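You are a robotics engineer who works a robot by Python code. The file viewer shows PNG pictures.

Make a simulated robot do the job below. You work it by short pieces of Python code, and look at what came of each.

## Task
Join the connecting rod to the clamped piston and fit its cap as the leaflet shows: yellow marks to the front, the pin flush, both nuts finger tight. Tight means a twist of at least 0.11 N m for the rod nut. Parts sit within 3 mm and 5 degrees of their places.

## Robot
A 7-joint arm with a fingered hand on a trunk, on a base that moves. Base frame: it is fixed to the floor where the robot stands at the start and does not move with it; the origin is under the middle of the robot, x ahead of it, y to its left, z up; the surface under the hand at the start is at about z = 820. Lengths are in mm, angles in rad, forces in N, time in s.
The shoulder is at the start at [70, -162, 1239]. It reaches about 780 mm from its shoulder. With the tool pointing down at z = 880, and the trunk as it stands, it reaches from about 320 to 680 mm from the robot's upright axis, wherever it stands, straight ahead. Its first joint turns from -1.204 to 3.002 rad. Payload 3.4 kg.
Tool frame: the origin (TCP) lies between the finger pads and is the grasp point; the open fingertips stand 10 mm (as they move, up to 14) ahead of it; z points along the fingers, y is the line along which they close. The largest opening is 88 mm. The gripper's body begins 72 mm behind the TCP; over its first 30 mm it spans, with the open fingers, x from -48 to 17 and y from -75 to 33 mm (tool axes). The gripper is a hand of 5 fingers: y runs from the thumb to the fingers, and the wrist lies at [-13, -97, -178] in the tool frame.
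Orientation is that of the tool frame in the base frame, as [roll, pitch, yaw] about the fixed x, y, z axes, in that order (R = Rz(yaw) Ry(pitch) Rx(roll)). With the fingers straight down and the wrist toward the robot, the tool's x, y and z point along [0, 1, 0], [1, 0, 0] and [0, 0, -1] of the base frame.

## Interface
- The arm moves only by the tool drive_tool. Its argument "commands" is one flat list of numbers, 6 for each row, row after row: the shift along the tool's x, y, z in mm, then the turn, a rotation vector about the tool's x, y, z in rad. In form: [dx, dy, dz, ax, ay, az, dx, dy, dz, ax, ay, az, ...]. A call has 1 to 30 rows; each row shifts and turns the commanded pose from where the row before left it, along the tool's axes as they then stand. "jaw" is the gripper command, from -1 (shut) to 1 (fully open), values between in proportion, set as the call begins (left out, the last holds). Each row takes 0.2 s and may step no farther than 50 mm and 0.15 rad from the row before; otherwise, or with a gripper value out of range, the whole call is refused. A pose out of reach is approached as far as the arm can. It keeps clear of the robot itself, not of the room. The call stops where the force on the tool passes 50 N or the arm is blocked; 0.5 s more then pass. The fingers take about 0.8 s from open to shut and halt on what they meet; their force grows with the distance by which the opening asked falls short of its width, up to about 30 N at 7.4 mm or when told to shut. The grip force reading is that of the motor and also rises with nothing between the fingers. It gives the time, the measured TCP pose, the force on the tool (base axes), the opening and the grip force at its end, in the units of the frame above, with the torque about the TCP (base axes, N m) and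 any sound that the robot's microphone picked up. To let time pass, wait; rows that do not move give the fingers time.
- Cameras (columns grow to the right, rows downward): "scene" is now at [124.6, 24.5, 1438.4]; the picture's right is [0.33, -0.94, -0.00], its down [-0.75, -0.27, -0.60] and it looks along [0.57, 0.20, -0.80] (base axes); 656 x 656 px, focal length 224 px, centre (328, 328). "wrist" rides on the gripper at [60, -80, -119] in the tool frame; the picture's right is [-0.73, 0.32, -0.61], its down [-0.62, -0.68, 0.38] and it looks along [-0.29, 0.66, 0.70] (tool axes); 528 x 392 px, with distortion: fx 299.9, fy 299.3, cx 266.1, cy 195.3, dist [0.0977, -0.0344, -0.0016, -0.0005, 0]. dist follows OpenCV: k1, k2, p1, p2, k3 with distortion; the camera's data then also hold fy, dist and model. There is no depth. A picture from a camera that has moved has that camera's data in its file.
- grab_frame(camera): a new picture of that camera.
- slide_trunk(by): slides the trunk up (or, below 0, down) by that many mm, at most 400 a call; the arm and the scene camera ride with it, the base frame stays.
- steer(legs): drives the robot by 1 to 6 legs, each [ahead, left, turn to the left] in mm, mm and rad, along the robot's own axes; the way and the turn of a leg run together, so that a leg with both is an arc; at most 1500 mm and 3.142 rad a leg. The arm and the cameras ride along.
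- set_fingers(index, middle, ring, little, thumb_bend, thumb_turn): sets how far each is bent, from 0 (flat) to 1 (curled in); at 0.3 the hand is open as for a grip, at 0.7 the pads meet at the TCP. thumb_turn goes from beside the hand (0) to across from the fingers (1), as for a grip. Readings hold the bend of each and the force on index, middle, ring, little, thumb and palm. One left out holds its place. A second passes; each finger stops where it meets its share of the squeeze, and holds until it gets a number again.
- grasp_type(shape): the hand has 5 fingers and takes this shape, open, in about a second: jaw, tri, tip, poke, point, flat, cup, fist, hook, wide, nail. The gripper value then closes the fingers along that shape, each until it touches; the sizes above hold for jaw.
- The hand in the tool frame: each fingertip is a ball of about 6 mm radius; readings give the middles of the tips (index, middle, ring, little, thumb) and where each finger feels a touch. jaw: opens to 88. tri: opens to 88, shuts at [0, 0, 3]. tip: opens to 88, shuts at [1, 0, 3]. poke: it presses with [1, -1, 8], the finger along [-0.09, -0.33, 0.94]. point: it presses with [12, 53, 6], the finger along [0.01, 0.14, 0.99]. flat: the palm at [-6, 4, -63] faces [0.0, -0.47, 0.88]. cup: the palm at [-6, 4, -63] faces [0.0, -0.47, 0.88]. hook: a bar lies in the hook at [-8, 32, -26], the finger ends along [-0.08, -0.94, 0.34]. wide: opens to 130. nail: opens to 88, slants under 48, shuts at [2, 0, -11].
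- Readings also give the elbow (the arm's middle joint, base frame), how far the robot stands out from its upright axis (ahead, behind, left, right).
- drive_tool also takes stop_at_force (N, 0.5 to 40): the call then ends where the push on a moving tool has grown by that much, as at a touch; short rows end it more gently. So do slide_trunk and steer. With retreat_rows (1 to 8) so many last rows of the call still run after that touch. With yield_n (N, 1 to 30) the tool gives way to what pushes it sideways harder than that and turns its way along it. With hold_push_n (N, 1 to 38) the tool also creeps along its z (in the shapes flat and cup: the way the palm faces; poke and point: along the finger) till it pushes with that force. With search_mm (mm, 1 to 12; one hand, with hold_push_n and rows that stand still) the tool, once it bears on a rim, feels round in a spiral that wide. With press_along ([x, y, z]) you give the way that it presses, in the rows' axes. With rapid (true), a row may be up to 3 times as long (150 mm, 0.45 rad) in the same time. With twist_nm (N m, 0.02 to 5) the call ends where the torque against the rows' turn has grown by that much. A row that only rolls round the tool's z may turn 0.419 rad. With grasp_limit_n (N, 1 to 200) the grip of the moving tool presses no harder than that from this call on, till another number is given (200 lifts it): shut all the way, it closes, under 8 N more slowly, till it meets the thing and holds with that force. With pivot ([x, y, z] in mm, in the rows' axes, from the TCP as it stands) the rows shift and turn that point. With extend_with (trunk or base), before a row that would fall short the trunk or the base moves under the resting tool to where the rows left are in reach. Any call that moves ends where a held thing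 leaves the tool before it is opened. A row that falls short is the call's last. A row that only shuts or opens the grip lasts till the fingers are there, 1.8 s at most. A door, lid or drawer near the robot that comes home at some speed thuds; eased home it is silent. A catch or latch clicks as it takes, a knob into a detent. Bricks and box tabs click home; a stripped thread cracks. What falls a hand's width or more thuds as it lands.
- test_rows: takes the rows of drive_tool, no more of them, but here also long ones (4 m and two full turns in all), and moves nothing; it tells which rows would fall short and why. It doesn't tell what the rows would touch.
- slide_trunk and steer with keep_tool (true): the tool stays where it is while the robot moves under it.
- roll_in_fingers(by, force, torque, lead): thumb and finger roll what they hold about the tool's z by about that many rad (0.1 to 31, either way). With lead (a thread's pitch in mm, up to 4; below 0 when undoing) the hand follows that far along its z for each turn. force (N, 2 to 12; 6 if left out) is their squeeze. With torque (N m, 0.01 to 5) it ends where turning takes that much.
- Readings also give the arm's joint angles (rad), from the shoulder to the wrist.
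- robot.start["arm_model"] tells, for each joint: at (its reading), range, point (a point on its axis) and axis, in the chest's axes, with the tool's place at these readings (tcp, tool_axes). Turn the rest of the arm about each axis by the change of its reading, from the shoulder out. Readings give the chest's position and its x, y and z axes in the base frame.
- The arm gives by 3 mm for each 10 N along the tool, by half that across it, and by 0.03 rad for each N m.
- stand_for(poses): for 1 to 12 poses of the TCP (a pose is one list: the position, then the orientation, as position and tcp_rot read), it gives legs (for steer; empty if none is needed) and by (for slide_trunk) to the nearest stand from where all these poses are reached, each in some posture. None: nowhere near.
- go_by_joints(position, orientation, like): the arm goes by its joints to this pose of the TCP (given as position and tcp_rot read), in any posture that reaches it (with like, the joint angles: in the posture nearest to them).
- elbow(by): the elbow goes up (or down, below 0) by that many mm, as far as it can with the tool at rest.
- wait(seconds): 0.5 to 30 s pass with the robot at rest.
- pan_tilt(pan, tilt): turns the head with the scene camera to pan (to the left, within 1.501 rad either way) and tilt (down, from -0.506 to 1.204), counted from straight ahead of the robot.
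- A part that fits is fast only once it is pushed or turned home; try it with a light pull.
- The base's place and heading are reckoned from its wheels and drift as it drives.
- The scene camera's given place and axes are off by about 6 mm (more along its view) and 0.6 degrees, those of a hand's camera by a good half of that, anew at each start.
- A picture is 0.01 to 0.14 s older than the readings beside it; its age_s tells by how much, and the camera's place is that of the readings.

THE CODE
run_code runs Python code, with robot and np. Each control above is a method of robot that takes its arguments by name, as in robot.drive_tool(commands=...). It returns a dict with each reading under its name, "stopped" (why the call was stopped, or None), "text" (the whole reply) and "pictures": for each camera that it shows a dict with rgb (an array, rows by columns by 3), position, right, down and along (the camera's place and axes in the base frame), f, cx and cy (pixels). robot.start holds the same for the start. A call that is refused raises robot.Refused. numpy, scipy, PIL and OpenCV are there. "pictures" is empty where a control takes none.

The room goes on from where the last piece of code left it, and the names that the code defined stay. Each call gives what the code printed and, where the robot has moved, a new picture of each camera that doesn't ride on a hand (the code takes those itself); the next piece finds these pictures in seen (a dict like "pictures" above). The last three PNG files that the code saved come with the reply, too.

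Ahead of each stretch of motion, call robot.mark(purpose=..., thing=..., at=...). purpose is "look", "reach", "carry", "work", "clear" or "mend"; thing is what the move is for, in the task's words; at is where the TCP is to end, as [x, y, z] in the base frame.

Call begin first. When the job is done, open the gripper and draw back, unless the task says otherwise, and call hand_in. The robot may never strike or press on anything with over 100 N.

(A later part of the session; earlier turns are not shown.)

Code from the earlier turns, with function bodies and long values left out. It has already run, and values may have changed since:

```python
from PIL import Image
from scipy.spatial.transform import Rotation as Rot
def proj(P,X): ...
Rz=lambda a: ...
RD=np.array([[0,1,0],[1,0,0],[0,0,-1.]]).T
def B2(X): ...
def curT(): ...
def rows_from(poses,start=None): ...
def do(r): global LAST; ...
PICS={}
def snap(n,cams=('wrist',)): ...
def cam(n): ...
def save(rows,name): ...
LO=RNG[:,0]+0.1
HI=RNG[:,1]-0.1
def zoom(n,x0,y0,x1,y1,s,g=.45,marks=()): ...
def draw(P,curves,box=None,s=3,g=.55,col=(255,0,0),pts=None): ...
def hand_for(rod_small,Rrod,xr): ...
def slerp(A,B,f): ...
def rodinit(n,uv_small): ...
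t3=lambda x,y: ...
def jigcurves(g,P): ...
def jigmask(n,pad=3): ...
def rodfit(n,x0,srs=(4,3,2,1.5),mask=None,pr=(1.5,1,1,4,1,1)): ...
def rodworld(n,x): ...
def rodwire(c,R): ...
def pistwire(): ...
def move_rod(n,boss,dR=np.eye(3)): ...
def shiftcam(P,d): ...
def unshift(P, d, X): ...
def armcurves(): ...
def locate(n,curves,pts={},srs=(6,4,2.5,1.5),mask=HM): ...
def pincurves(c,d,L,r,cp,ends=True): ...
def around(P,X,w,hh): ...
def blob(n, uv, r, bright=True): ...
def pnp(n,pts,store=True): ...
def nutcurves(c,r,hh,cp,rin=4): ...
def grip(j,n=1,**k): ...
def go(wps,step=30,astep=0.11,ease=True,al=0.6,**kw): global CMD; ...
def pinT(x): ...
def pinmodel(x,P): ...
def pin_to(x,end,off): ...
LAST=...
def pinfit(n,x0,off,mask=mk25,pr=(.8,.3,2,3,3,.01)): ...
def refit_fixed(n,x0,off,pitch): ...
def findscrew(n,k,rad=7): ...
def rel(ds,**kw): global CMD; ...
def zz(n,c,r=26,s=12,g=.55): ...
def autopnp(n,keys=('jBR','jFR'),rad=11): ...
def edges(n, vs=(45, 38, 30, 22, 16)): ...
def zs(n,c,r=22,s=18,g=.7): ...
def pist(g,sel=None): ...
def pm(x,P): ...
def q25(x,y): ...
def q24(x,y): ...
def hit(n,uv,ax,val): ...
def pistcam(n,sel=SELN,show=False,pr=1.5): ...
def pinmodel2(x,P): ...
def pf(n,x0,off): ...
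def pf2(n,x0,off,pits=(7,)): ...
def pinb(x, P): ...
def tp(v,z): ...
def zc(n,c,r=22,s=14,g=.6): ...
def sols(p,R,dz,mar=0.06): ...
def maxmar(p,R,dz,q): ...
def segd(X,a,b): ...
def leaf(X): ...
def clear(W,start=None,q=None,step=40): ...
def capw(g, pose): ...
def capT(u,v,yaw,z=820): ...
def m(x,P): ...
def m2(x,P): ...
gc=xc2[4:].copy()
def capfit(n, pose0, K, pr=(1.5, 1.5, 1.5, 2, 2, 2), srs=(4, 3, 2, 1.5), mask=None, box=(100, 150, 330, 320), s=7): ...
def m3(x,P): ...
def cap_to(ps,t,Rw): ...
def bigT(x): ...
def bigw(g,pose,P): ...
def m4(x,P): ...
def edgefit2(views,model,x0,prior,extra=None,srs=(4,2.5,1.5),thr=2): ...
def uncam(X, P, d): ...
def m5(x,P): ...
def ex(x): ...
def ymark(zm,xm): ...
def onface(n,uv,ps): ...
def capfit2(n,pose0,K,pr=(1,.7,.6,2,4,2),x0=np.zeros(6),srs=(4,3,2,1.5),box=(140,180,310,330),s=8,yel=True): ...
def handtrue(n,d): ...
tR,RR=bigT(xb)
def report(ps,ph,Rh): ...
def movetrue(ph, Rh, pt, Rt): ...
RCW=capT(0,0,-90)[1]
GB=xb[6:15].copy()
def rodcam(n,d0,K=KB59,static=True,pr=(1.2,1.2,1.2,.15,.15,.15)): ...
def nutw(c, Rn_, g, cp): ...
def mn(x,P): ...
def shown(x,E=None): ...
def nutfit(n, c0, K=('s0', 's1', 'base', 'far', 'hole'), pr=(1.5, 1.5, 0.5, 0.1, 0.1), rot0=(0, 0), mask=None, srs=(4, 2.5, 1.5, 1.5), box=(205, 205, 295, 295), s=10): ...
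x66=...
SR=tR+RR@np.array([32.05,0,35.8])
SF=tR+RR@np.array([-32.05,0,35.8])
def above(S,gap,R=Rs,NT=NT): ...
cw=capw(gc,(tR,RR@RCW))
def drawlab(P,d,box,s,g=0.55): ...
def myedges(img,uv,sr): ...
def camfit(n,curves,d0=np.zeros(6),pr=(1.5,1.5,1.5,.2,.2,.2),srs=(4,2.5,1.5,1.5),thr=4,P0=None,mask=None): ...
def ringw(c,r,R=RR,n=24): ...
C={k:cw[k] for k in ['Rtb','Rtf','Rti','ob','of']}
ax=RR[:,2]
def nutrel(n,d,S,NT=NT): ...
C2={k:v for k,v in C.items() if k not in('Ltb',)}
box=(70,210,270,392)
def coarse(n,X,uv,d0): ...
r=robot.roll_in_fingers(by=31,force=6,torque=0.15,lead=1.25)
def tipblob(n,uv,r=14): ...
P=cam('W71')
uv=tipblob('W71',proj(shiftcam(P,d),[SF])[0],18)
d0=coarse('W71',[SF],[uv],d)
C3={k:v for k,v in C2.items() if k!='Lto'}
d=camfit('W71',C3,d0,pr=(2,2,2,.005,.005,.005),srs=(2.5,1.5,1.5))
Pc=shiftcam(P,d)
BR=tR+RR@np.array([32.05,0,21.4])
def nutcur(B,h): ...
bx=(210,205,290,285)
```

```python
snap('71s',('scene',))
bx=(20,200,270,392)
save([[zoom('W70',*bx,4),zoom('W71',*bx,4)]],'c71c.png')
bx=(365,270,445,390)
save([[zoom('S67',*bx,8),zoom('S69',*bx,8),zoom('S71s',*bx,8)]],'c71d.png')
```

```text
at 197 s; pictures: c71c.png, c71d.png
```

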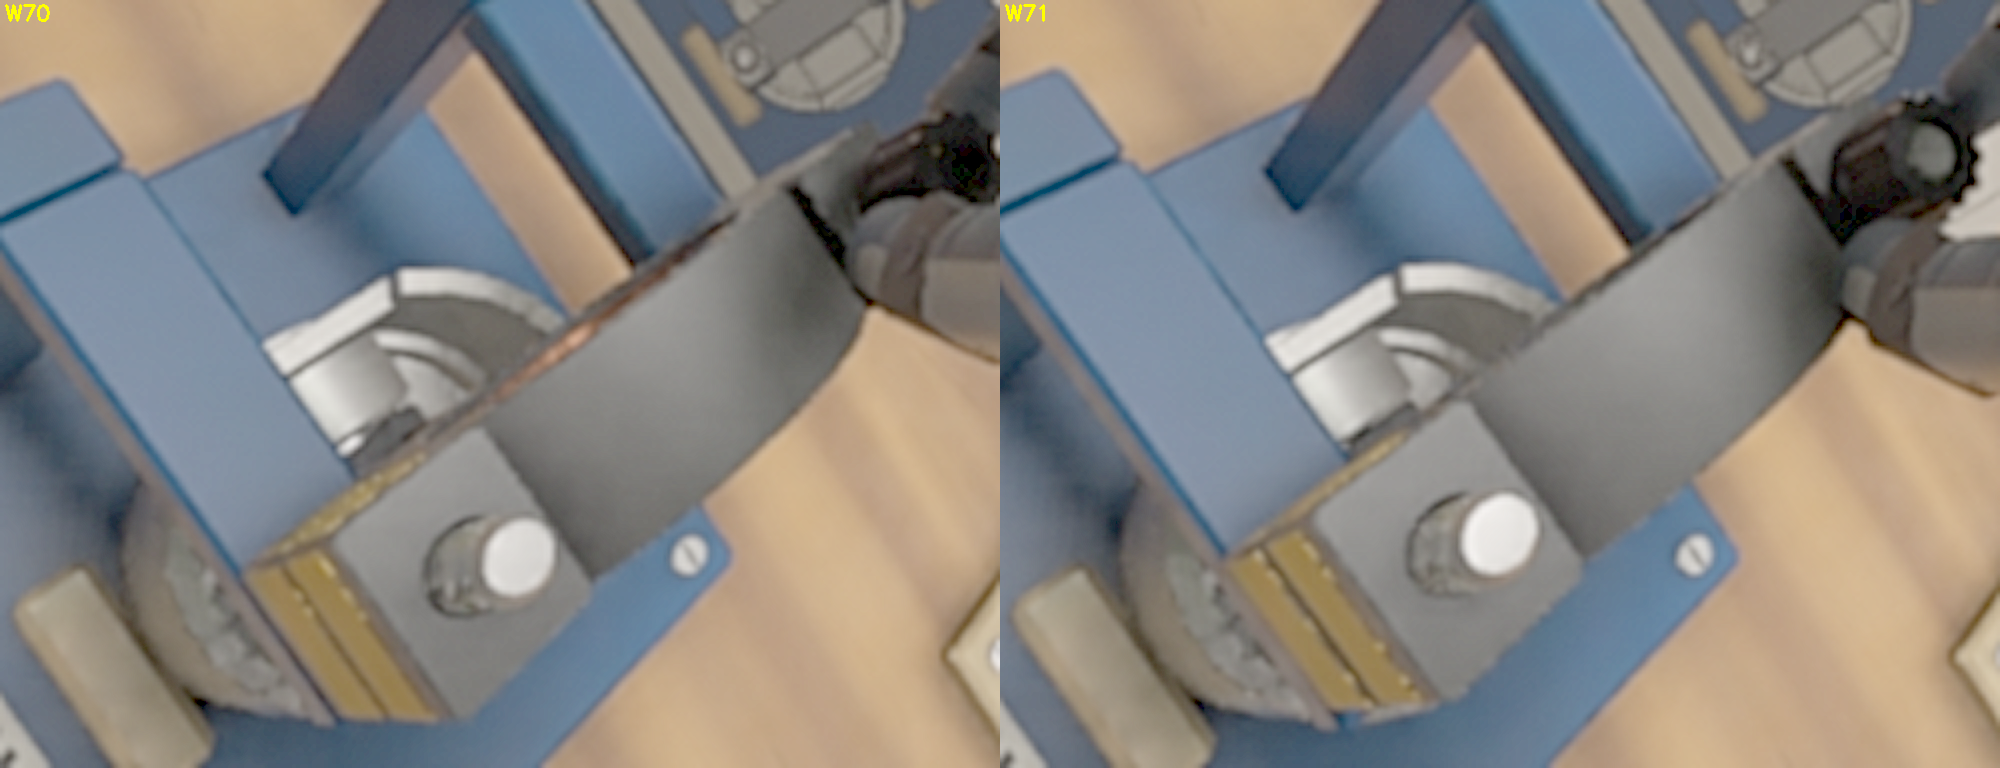

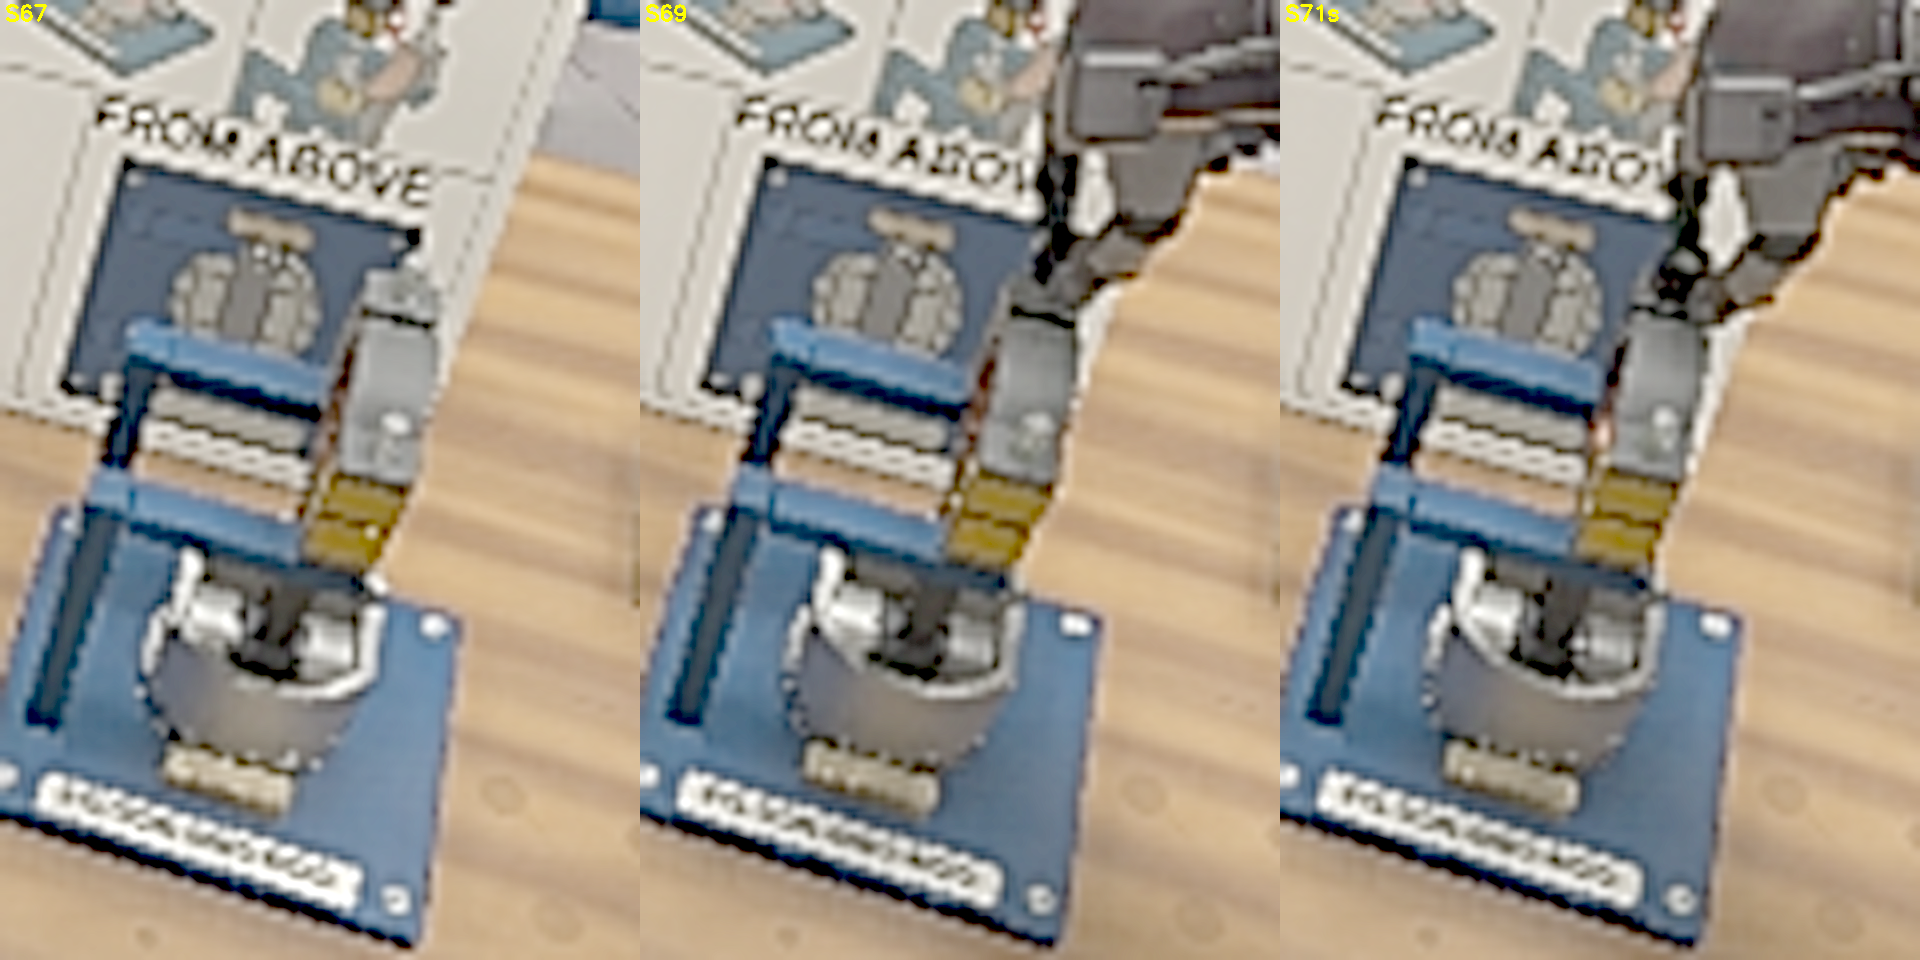

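```python
def stud_in_tool(n,d,S):
    P=cam(n); Pc=shiftcam(P,d); ph,Rh=curT(); dR=Rot.from_rotvec(d[3:]).as_matrix()
    pht=Pc['position']+dR@(ph-P['position']); Rht=dR@Rh
    return Rht.T@(S-pht)
st=stud_in_tool('W71',d,SR); print('stud tip in tool',st)
ph,Rh=curT(); Sw=ph+Rh@st
Rnew=Rot.from_rotvec(-Rh[:,2]*0.26).as_matrix()@Rh
pnew=Sw-Rnew@np.array([1.0,-0.4,st[2]+0.2])
print(pnew-ph)
rows=rows_from([(ph+(pnew-ph)*t,slerp(Rh,Rnew,t)) for t in (0.35,0.75,1.0)])
print(np.round(rows,2))
```

```text
stud tip in tool [ 5.17  0.4  -1.18]
[-0.63  4.38  0.27]
[ 1.51  0.36 -0.07  0.   -0.   -0.09  1.68  0.57 -0.08  0.    0.   -0.1   1.01  0.46 -0.05  0.   -0.   -0.06]
at 197 s; pictures: none, as the robot has not moved
```

```python
do(robot.drive_tool(commands=rows,grasp_limit_n=200))
snap('72',('wrist',))
print(LAST['fingertips'],LAST['gripper_width'])
if LAST['gripper_width']>19:
    r=robot.roll_in_fingers(by=20,force=6,torque=0.15,lead=0.5)
    do(r); print(r['text'])
    snap('73',('wrist',))
    save([[zoom('W72',180,205,300,325,8),zoom('W73',180,205,300,325,8)]],'c73.png')
```

```text
stop: None | pos [ 574.28   87.79 1030.6 ] rot(deg vs down) [ 1.21 -0.13 36.55] | F [1.01 0.5  2.1 ] T [-0.04  0.    0.  ] | w 18.0 gf 0.1 [0.1, 0.0, 0.1, 0.1, 2.3, 0.0] | q [1.883, 0.63, -1.995, 1.819, -1.784, 0.724, -2.44] chest z 1204.4 t 198.6
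    touch : [None, None, None, None, [2.1, -19.4, 9.8]]
    joints allow a turn about the tool's z of : [2.094, -0.175]
[[-0.1, 15.6, 3.8], [-6.9, -3.0, -39.8], [-20.5, -5.8, -46.3], [-30.8, -7.3, -52.6], [-0.9, -16.4, 3.3]] 18.0
at 199 s; pictures: scene
```

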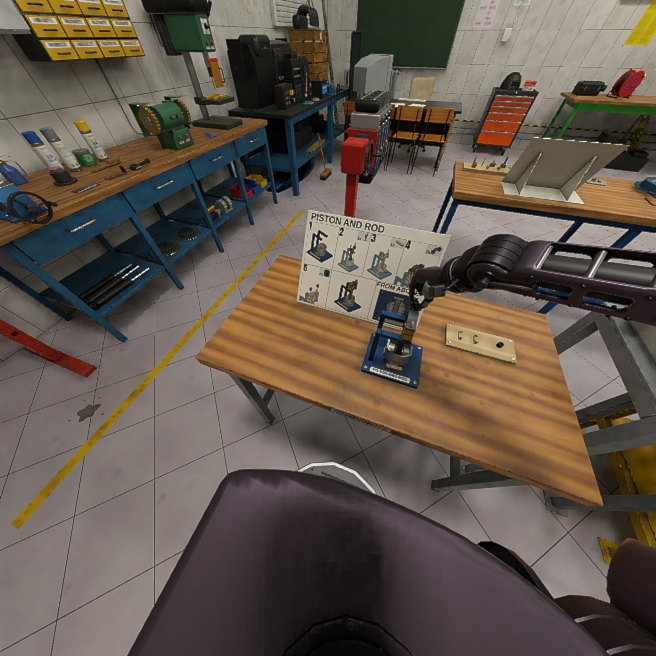

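```python
P=cam('W72')
bx=(210,205,290,285)
o=nutfit('W72',[1,-0.4,2.5],K=('s0','s1','base','far','hole'),pr=(3,3,0.7,.1,.1))
save([[zoom('W72',180,205,300,325,8),zoom('W72',20,150,270,392,960/242)[:960]]],'c72.png')
print([type(x) for x in o])
Image.fromarray([x for x in o if getattr(x,'ndim',0)==3][0]).save('c72b.png')
```

```text
W72 nut in tool [ 1.04 -0.35  2.9   0.01  0.  ] [0.23 0.35 0.49 0.1  0.1 ] 0.3
[<class 'numpy.ndarray'>, <class 'tuple'>, <class 'numpy.ndarray'>]
at 199 s; pictures: c72.png, c72b.png
```

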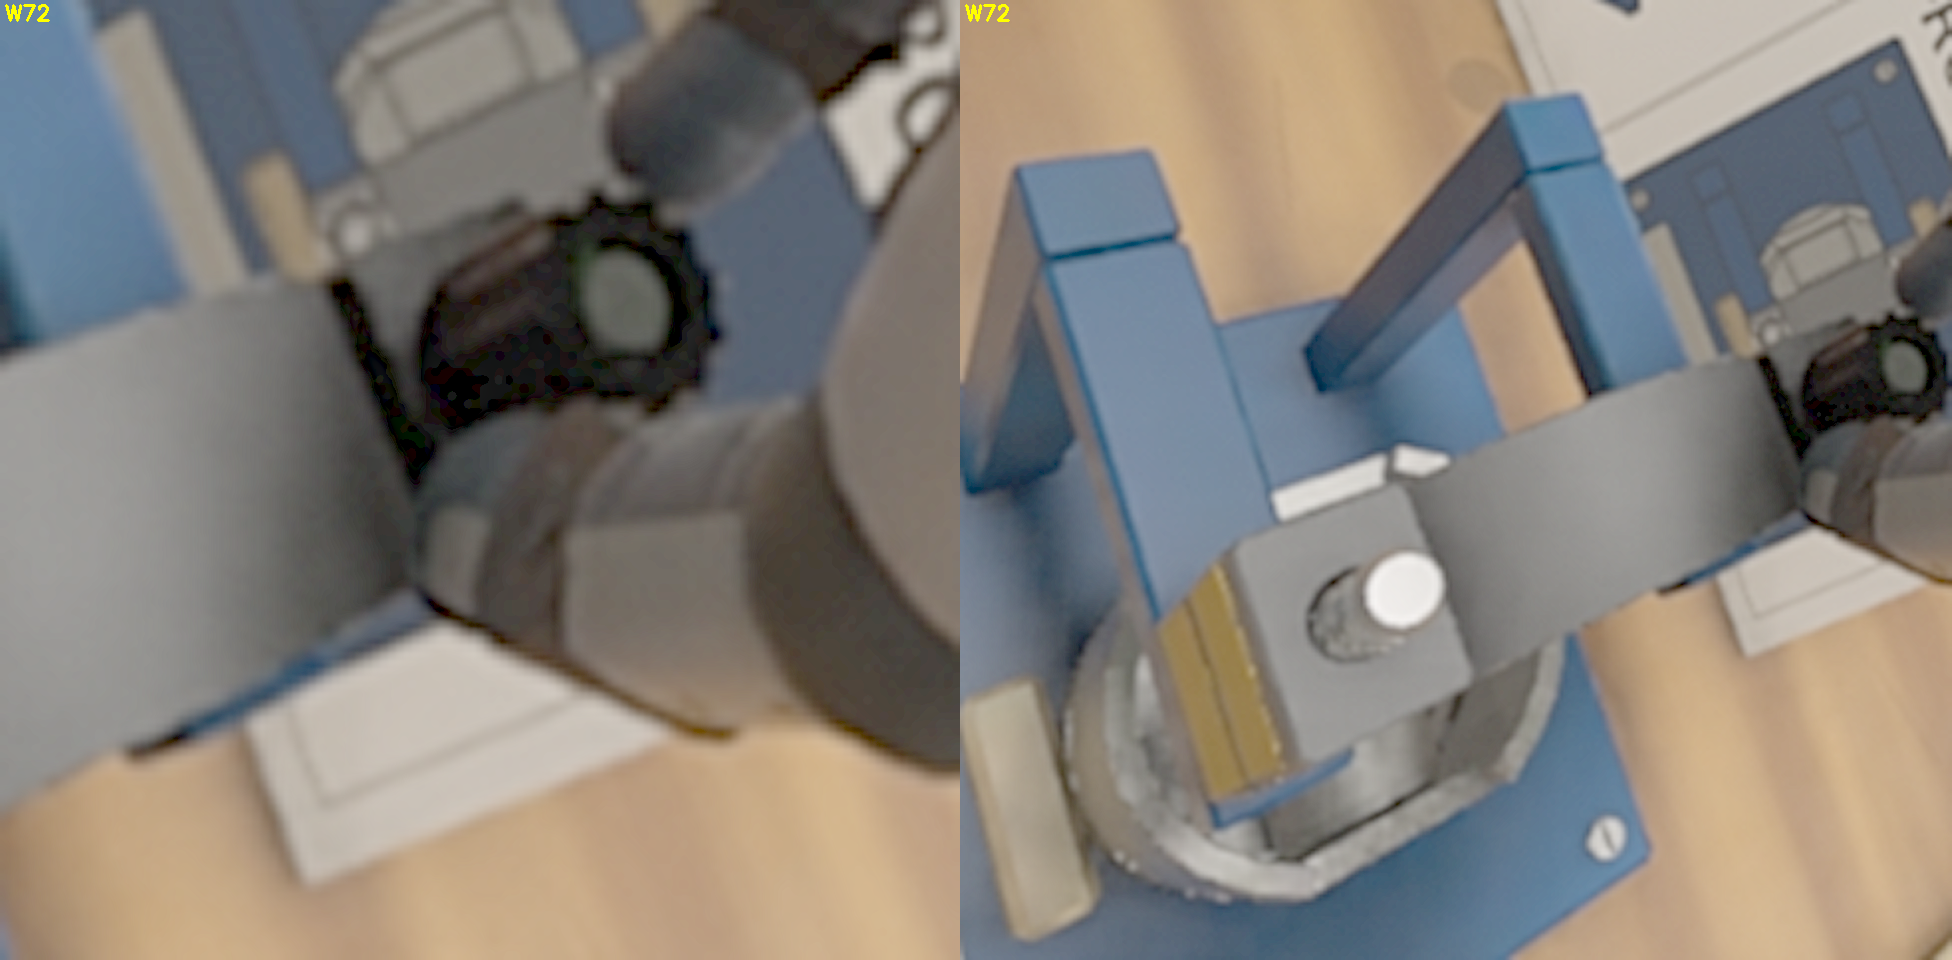

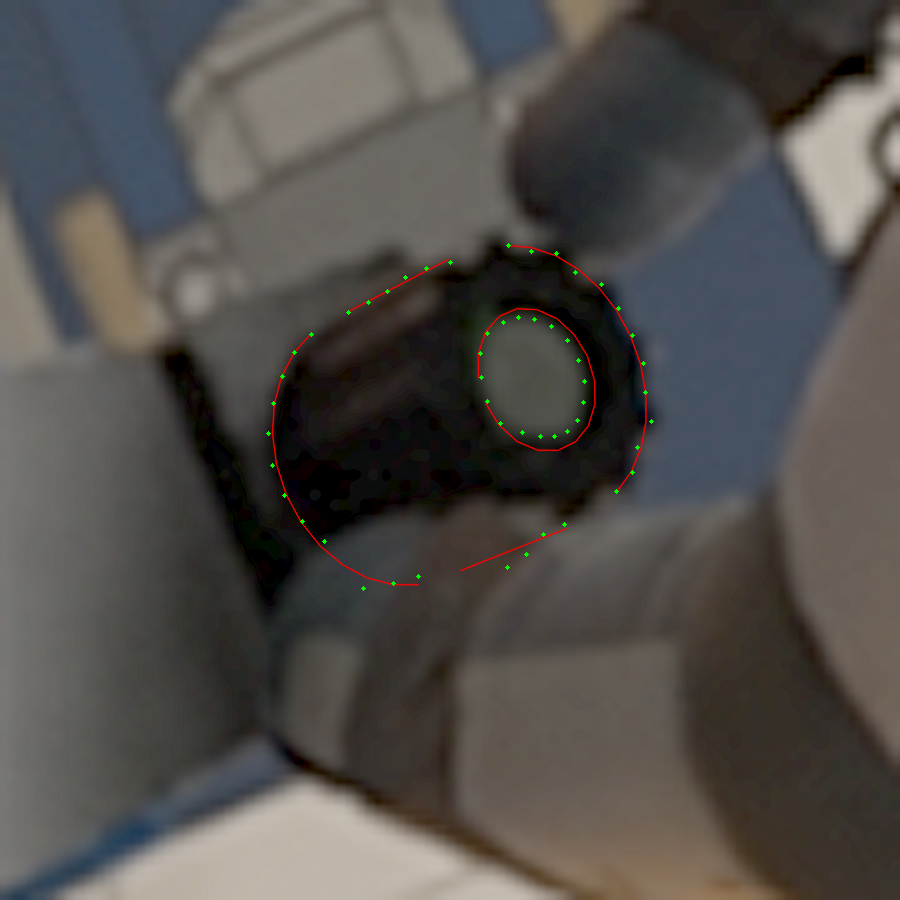

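```python
r=robot.roll_in_fingers(by=20,force=6,torque=0.15,lead=0.3)
do(r); print(r['text'])
snap('73',('wrist',))
save([[zoom('W72',180,205,300,325,8),zoom('W73',180,205,300,325,8)]],'c73.png')
```

```text
stop: it turns too hard, or the strokes slip, at about 0.12 N m | pos [ 566.52   96.02 1012.8 ] rot(deg vs down) [  1.26  -0.17 -18.16] | F [-0.34  0.86  4.3 ] T [-0.07 -0.04  0.01] | w 22.6 gf 0.1 [0.0, 4.4, 0.0, 0.0, 0.0, 0.0] | q [2.009, 0.305, -2.189, 1.857, -1.962, 1.169, -1.157] chest z 1205.9 t 286.3
    mean force : [-1.63, 1.21, 3.91]
    touch : [None, [-10.0, 11.6, -19.5], None, None, None]
    fingers rolled : 6.964
    strokes : 11
clock: 286.3
position: [505.6, 273.0, 1012.8]
tcp_rot: [-3.141, -0.022, 1.581]
force: [-0.6, 0.7, 4.3]
mean force: [-1.63, 1.21, 3.91]
wrist_torque: [-0.05, -0.06, 0.01]
gripper_width: 22.6
finger_force: 0.1
shape: tip
bend: [0.58, 0.93, 0.95, 0.96, 0.59, 1.0]
finger forces: [0.0, 4.4, 0.0, 0.0, 0.0, 0.0]
fingertips: [[-0.5, 17.6, 3.9], [-7.4, -3.4, -39.6], [-21.3, -6.2, -47.3], [-30.8, -7.3, -52.6], [0.0, -19.3, 3.0]]
touch: [-, [-10.0, 11.6, -19.5], -, -, -]
joint angles: [2.009, 0.305, -2.189, 1.857, -1.962, 1.169, -1.157]
elbow: [400.4, 28.0, 1315.3]
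trunk travel left (down, up): [-692.0, 248.0]
robot x, y, heading: [-3.4, 136.8, 0.329]
stands out: [568.0, 261.0, 261.0, 300.0]
chest position: [-2.9, 132.9, 1205.9]
chest axes: [[0.9474, 0.3201, -0.0002], [-0.3201, 0.9474, 0.0009], [0.0005, -0.0007, 1.0]]
head pan, tilt: [0.34, 0.922]
fingers rolled: 6.964
strokes: 11
stopped: it turns too hard, or the strokes slip, at about 0.12 N m
at 286 s; pictures: scene, c73.png
```

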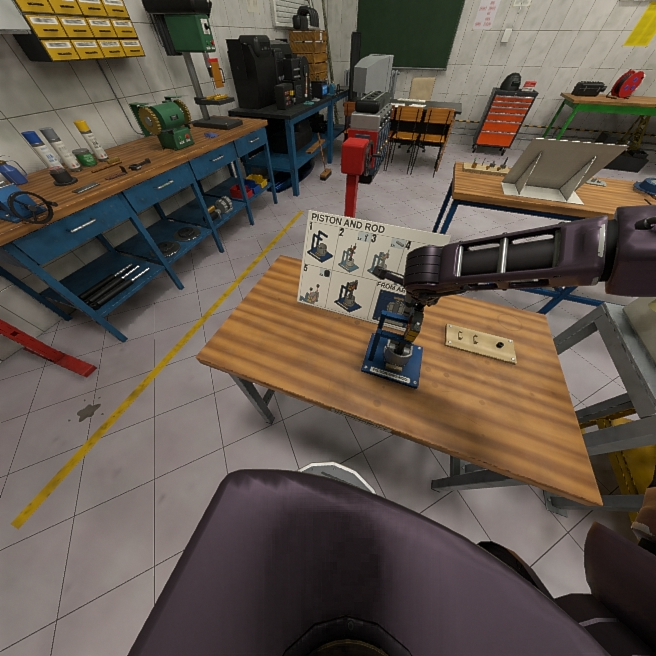

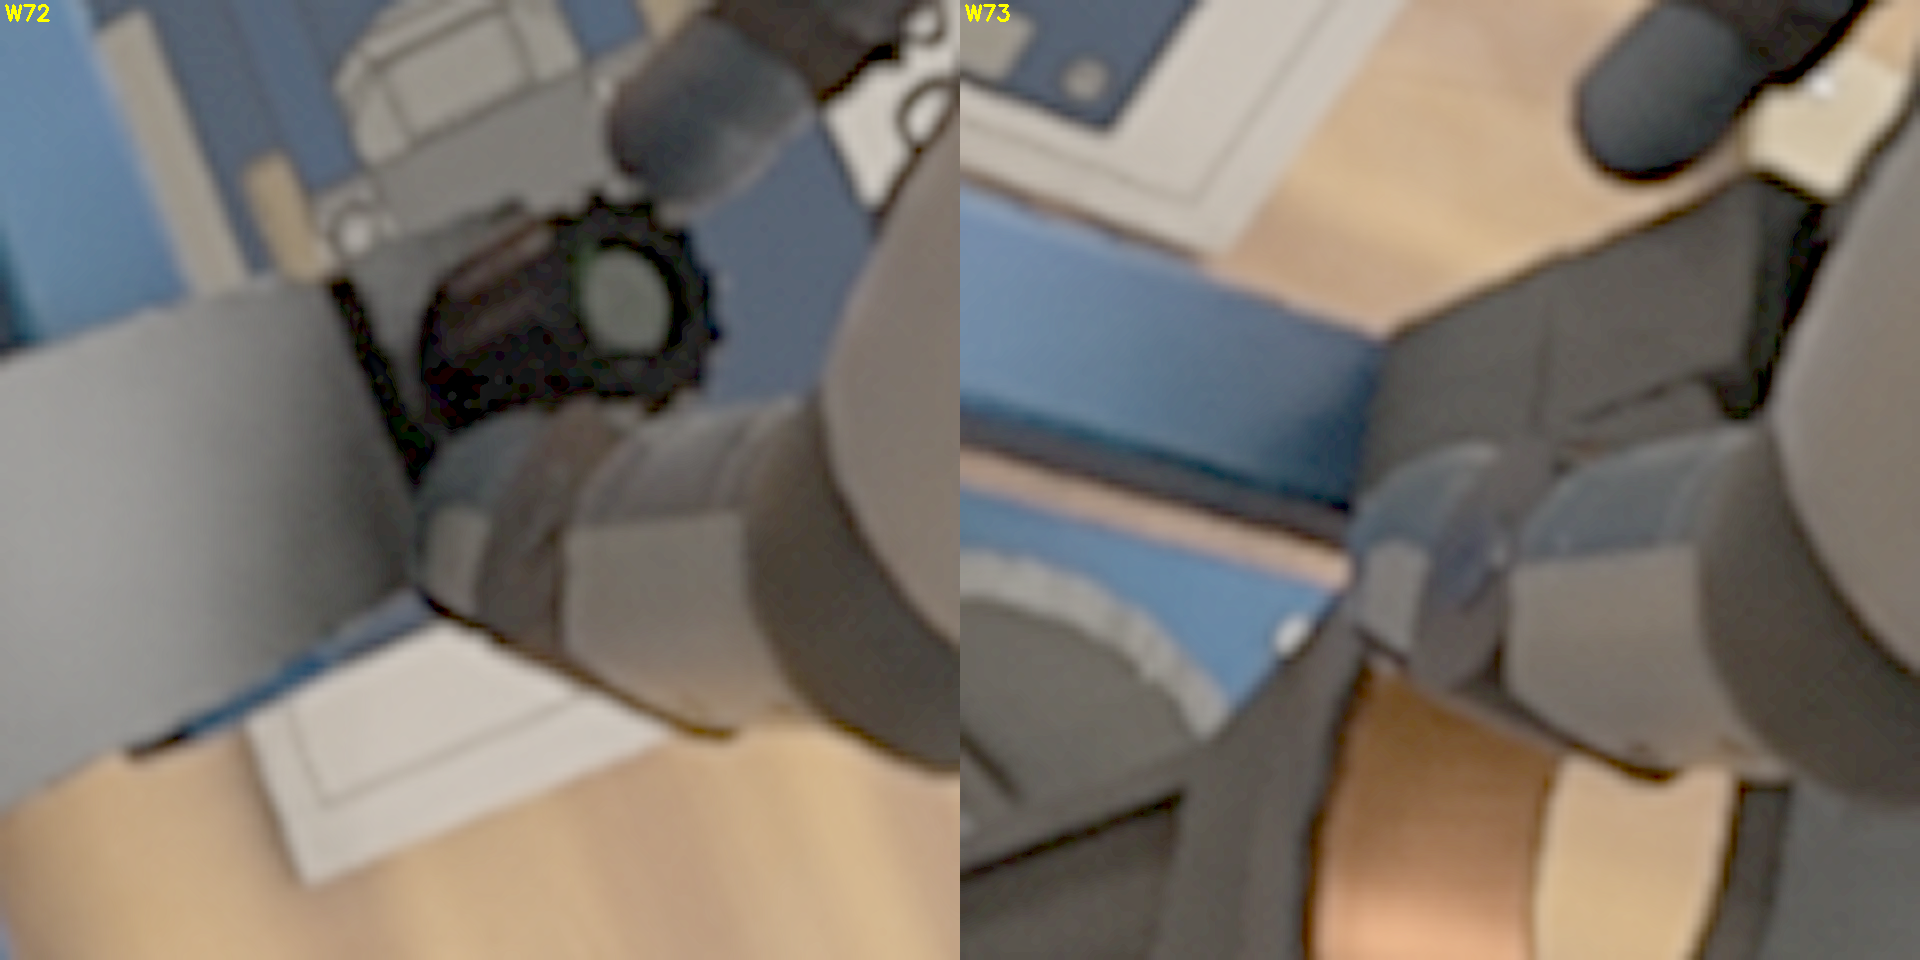

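```python
snap('73s',('scene',))
bx=(365,250,465,390)
save([[zoom('S71s',*bx,7),zoom('S73s',*bx,7)]],'c73b.png')
save([[zoom('W73',0,0,528,392,3)]],'c73c.png')
ph,Rh=curT()
print('touch in table',ph+Rh@np.array([-10.0,11.6,-19.5]))
for t in LAST['fingertips']: print((ph+Rh@np.array(t)).round(1))
```

```text
touch in table [ 574.3    82.49 1032.07]
[ 583.1   90.1 1008.9]
[ 560.7   89.2 1052.2]
[ 553.7   76.7 1059.6]
[ 549.7   67.9 1064.7]
[ 548.2  102.1 1009.8]
at 286 s; pictures: c73b.png, c73c.png
```

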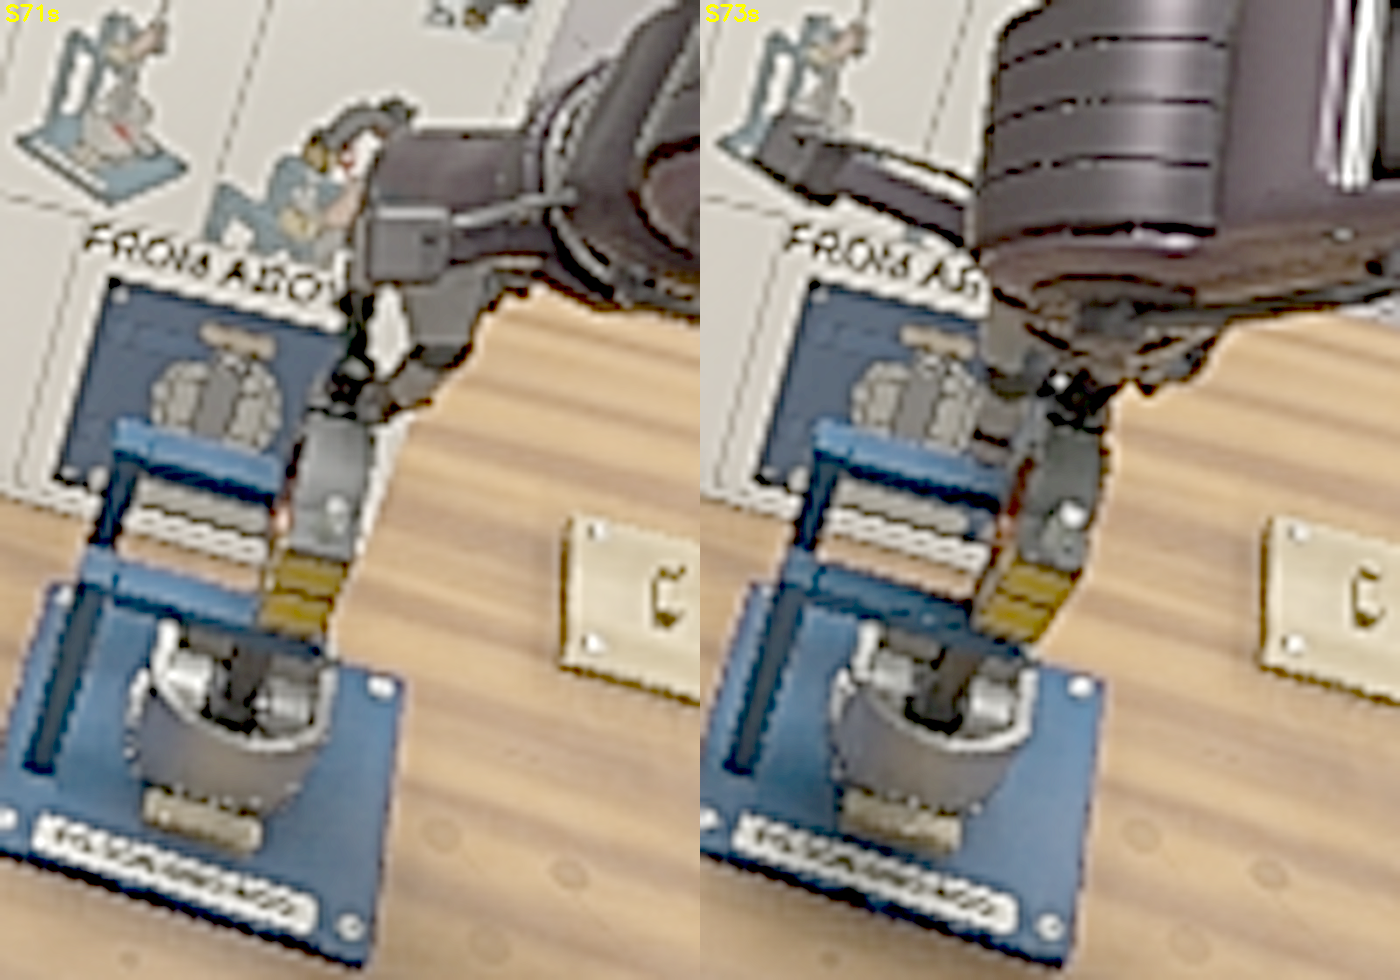

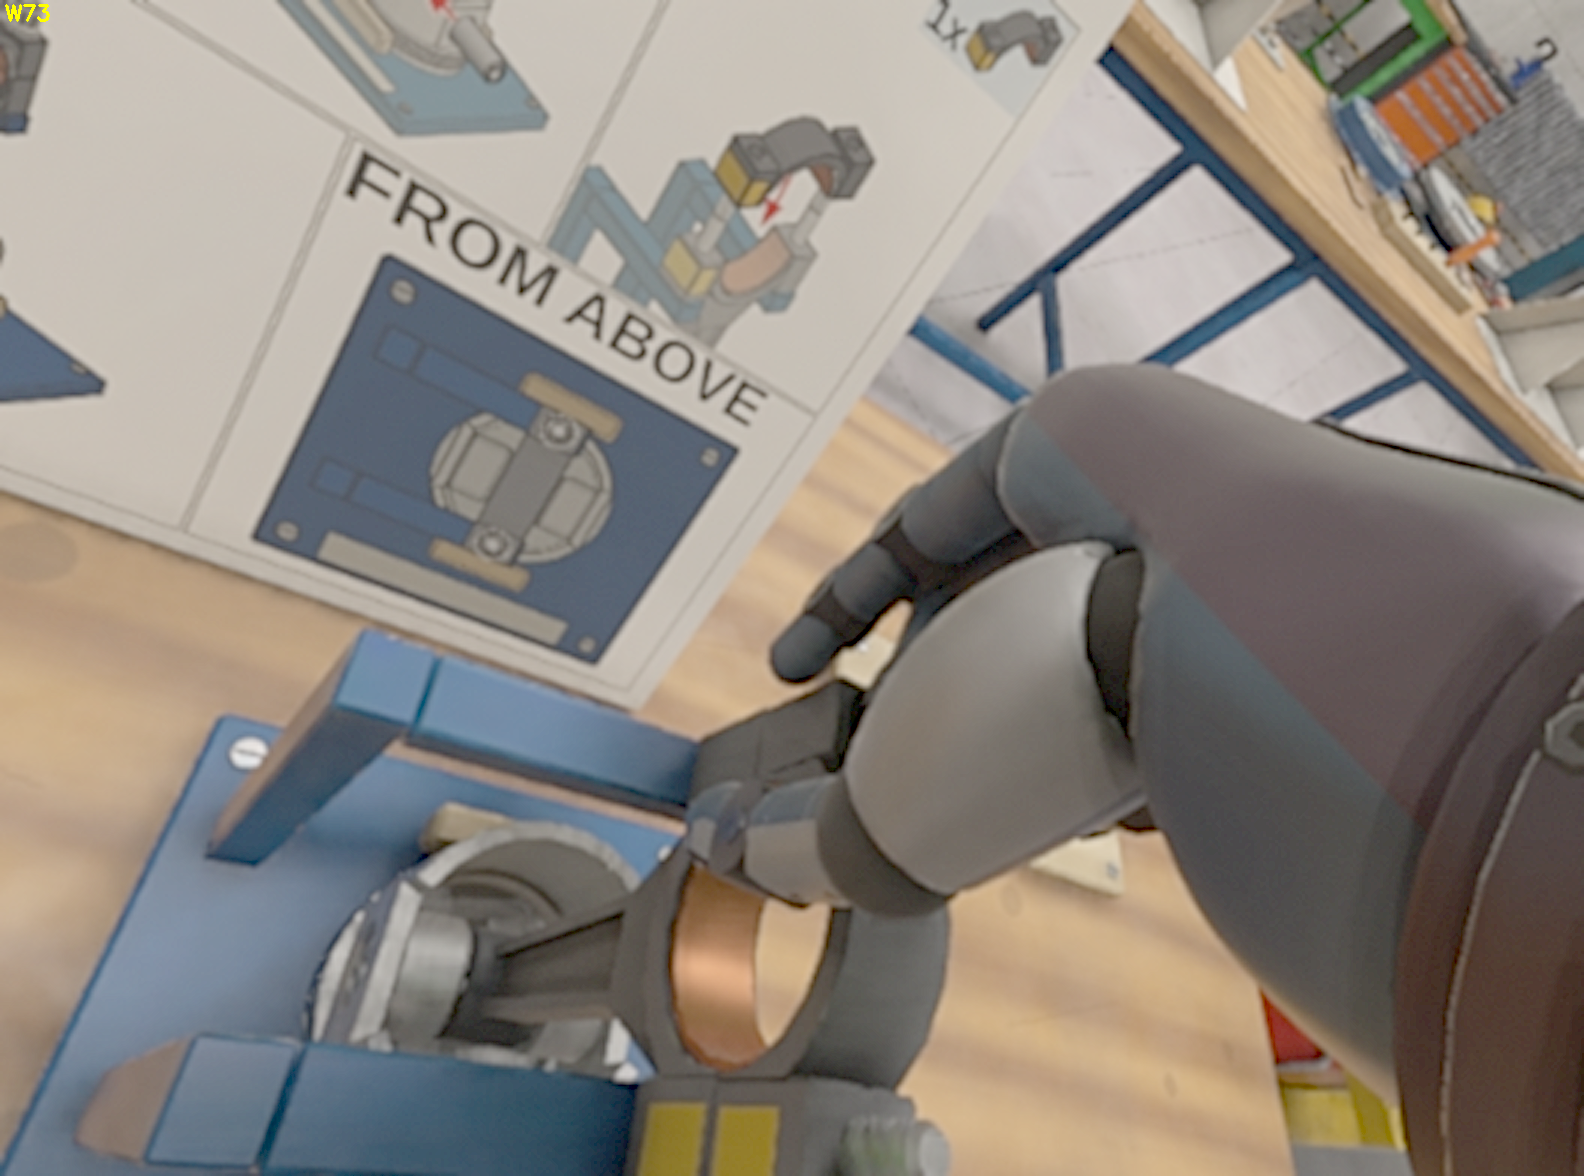

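```python
print(LO,HI)
q=np.array(LAST['joint angles'])
for S,nm in ((SR,'rear'),(SF,'front')):
  for dz in (0,100,-100,200):
    qq=q.copy(); out=[]
    for yaw in [-20,-40,-60,-75,-90,-105]:
        R=Rz(yaw*np.pi/180)@RD
        x=maxmar(S+[0,1,-3],R,dz,qq); qq=x[:7]; out.append(round(float(x[7]),2))
        if yaw==-75: q75=x.round(2)
    print(nm,dz,out,q75)
```

```text
[-1.1  -0.35 -2.52  0.35 -2.81 -1.36 -2.95] [2.92 2.52 2.52 2.46 2.81 1.36 2.95]
rear 0 [0.3, 0.22, 0.14, 0.06, -0.03, -0.13] [ 2.13 -0.11 -2.5   1.4  -1.15  1.35 -0.73  0.06]
rear 100 [0.28, 0.21, 0.15, 0.09, 0.02, -0.07] [ 1.86 -0.1  -2.48  1.33 -1.36  1.32 -0.58  0.09]
rear -100 [0.3, 0.21, 0.1, -0.0, -0.12, -0.27] [ 2.36 -0.15 -2.57  1.33 -0.93  1.42 -0.96 -0.  ]
rear 200 [0.3, 0.22, 0.16, 0.11, 0.04, -0.06] [ 1.56 -0.12 -2.46  1.11 -1.55  1.31 -0.56  0.11]
front 0 [0.26, 0.21, 0.16, 0.11, 0.05, -0.01] [ 2.24 -0.08 -2.45  1.72 -1.16  1.3  -0.51  0.11]
front 100 [0.21, 0.17, 0.14, 0.12, 0.08, 0.03] [ 1.94 -0.07 -2.45  1.66 -1.4   1.3  -0.33  0.12]
front -100 [0.3, 0.22, 0.14, 0.07, -0.02, -0.12] [ 2.51 -0.11 -2.5   1.66 -0.91  1.35 -0.78  0.07]
front 200 [0.19, 0.15, 0.12, 0.11, 0.08, 0.05] [ 1.63 -0.08 -2.46  1.47 -1.61  1.31 -0.27  0.11]
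at 286 s; pictures: none, as the robot has not moved
```

```python
ph,Rh=curT()
robot.mark(purpose='mend',thing='rod nut',at=B2(ph+[0,12,42]).tolist())
r=rel([[0.5,2,3],[0.5,4,3],[0.5,4,4],[0,2,8],[0,0,12],[0,0,12]],stop_at_force=10)
snap('74',('wrist','scene'))
save([[zoom('W74',0,130,330,392,4)]],'c74.png')
bx=(365,250,465,390)
save([[zoom('S67',*bx,6),zoom('S73s',*bx,6),zoom('S74',*bx,6)]],'c74b.png')
```

```text
stop: None | pos [ 569.96  107.73 1053.4 ] rot(deg vs down) [  1.26   0.24 -17.99] | F [ 0.19 -0.7  -0.2 ] T [-0.02 -0.03 -0.01] | w 22.5 gf 0.1 [0.0, 0.1, 0.0, 0.0, 0.0, 0.0] | q [2.073, 0.291, -2.126, 1.822, -1.848, 1.208, -1.239] chest z 1205.9 t 288.6
    joints allow a turn about the tool's z of : [1.047, -1.222]
at 289 s; pictures: scene, c74.png, c74b.png
```

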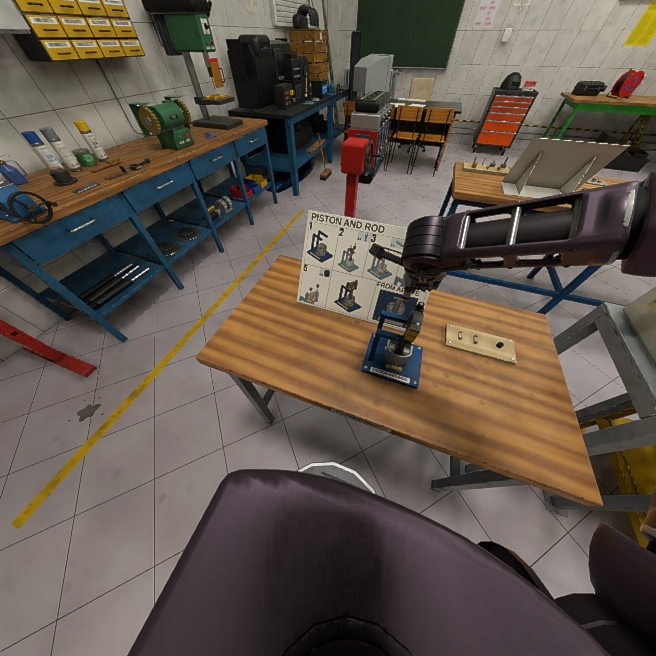

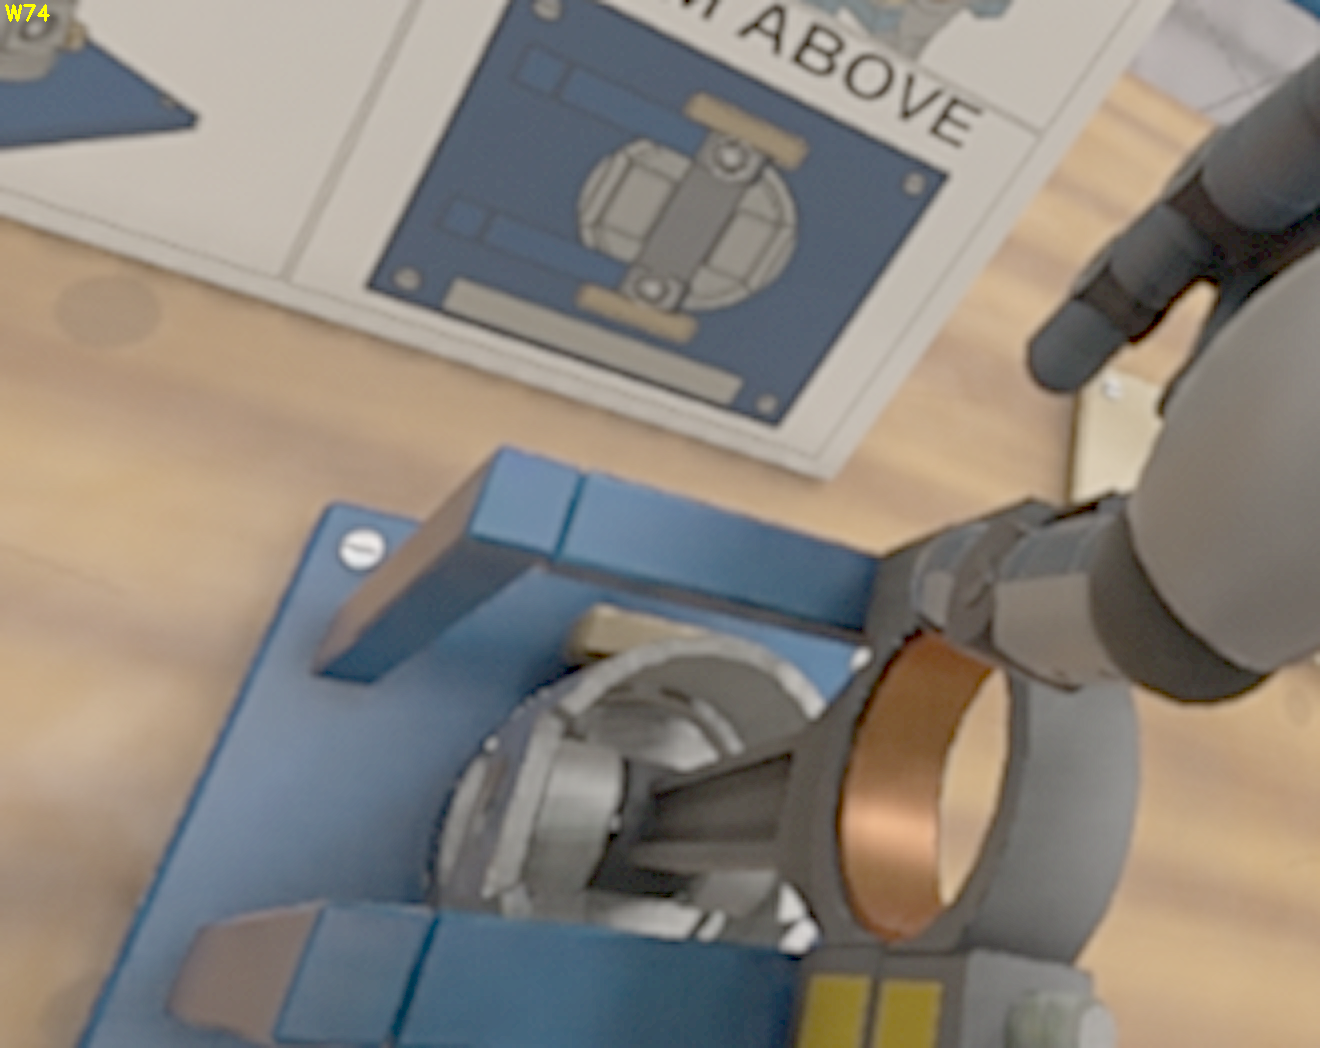

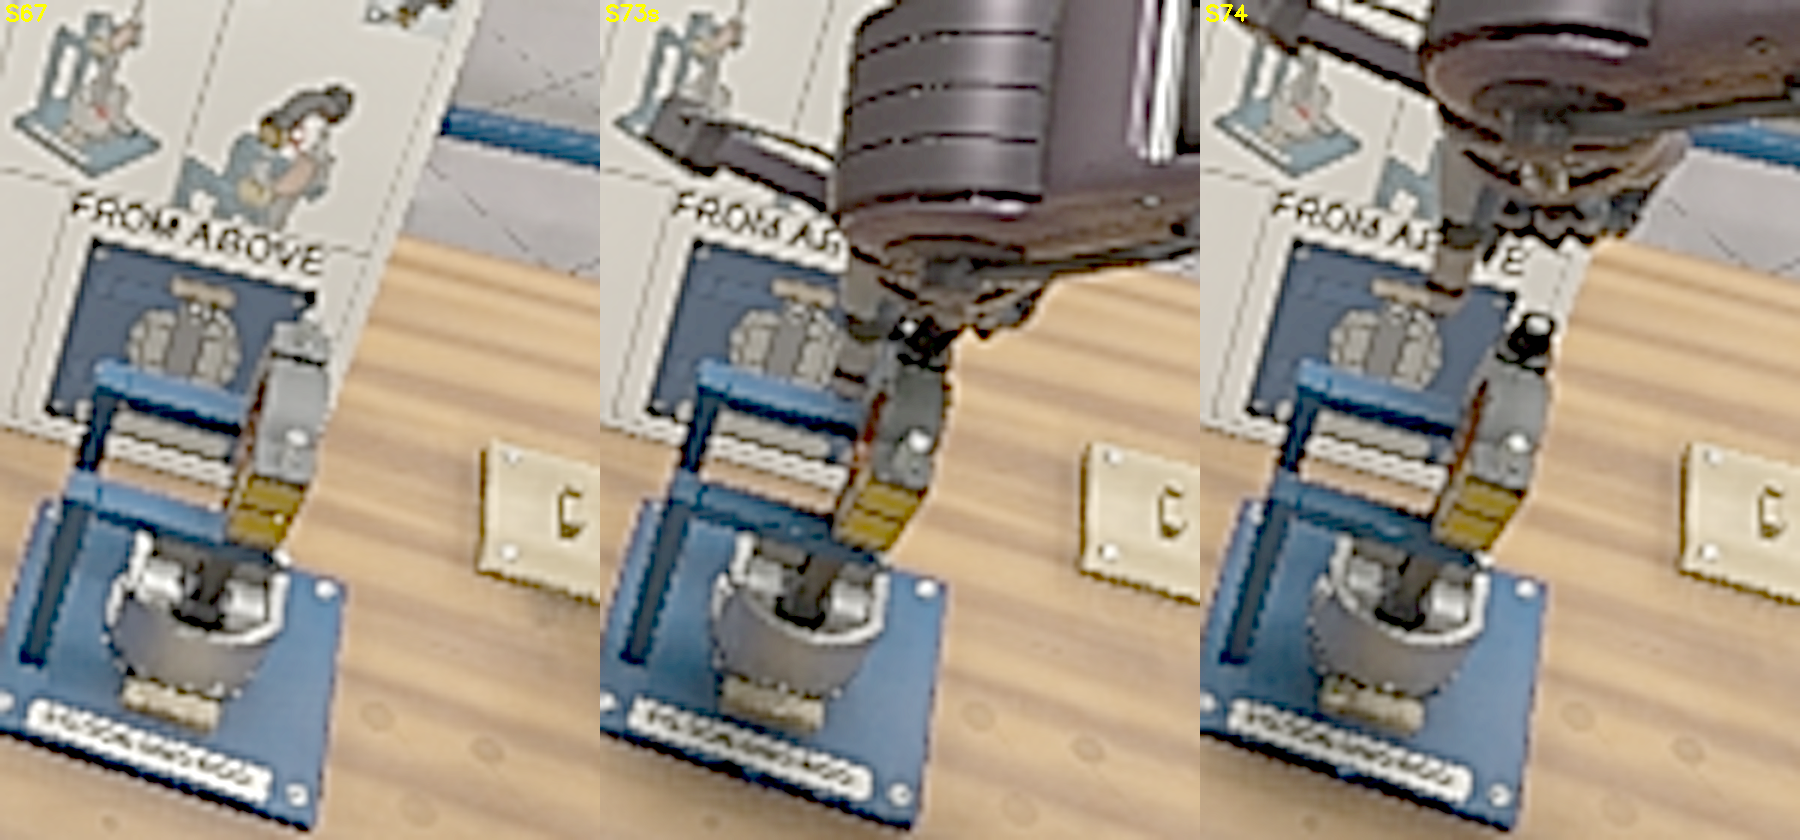

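```python
P=cam('W74')
O=np.array([540.3,84.7,868.3])
def rodpose(x):  # x: dv at small end, du, dz, rot deg about u,v,z
    R=Rot.from_rotvec(np.array(x[3:6])*np.pi/180).as_matrix()
    return O+np.array(x[:3])+R@np.array([0,0,127.1]),R
def rodcurves(x,P):
    t,R=rodpose(x); c=capw(gc,(t,R@RCW)); b=bigw(GB,(t,R),P)
    c.update(b)
    a=np.linspace(0,2*np.pi,48,endpoint=False)
    c['bore']=t+(R@np.c_[gc[5]*np.cos(a),0*a+11,gc[5]*np.sin(a)].T).T
    c['Ft']=ringw(t+R@[-32.05,0,35.8],3.15,R); c['Bt']=ringw(t+R@[32.05,0,35.8],3.15,R)
    return c
Pc=shiftcam(P,np.array([-1.5,-1.2,0.3,0,0,0]))
bx=(170,240,310,392)
save([[drawlab(Pc,rodcurves([0,0,0,3.8,0,1.0],Pc),bx,6.5),zoom('W74',*bx,6.5)]],'c74c.png')
```

```text
at 289 s; pictures: c74c.png
```

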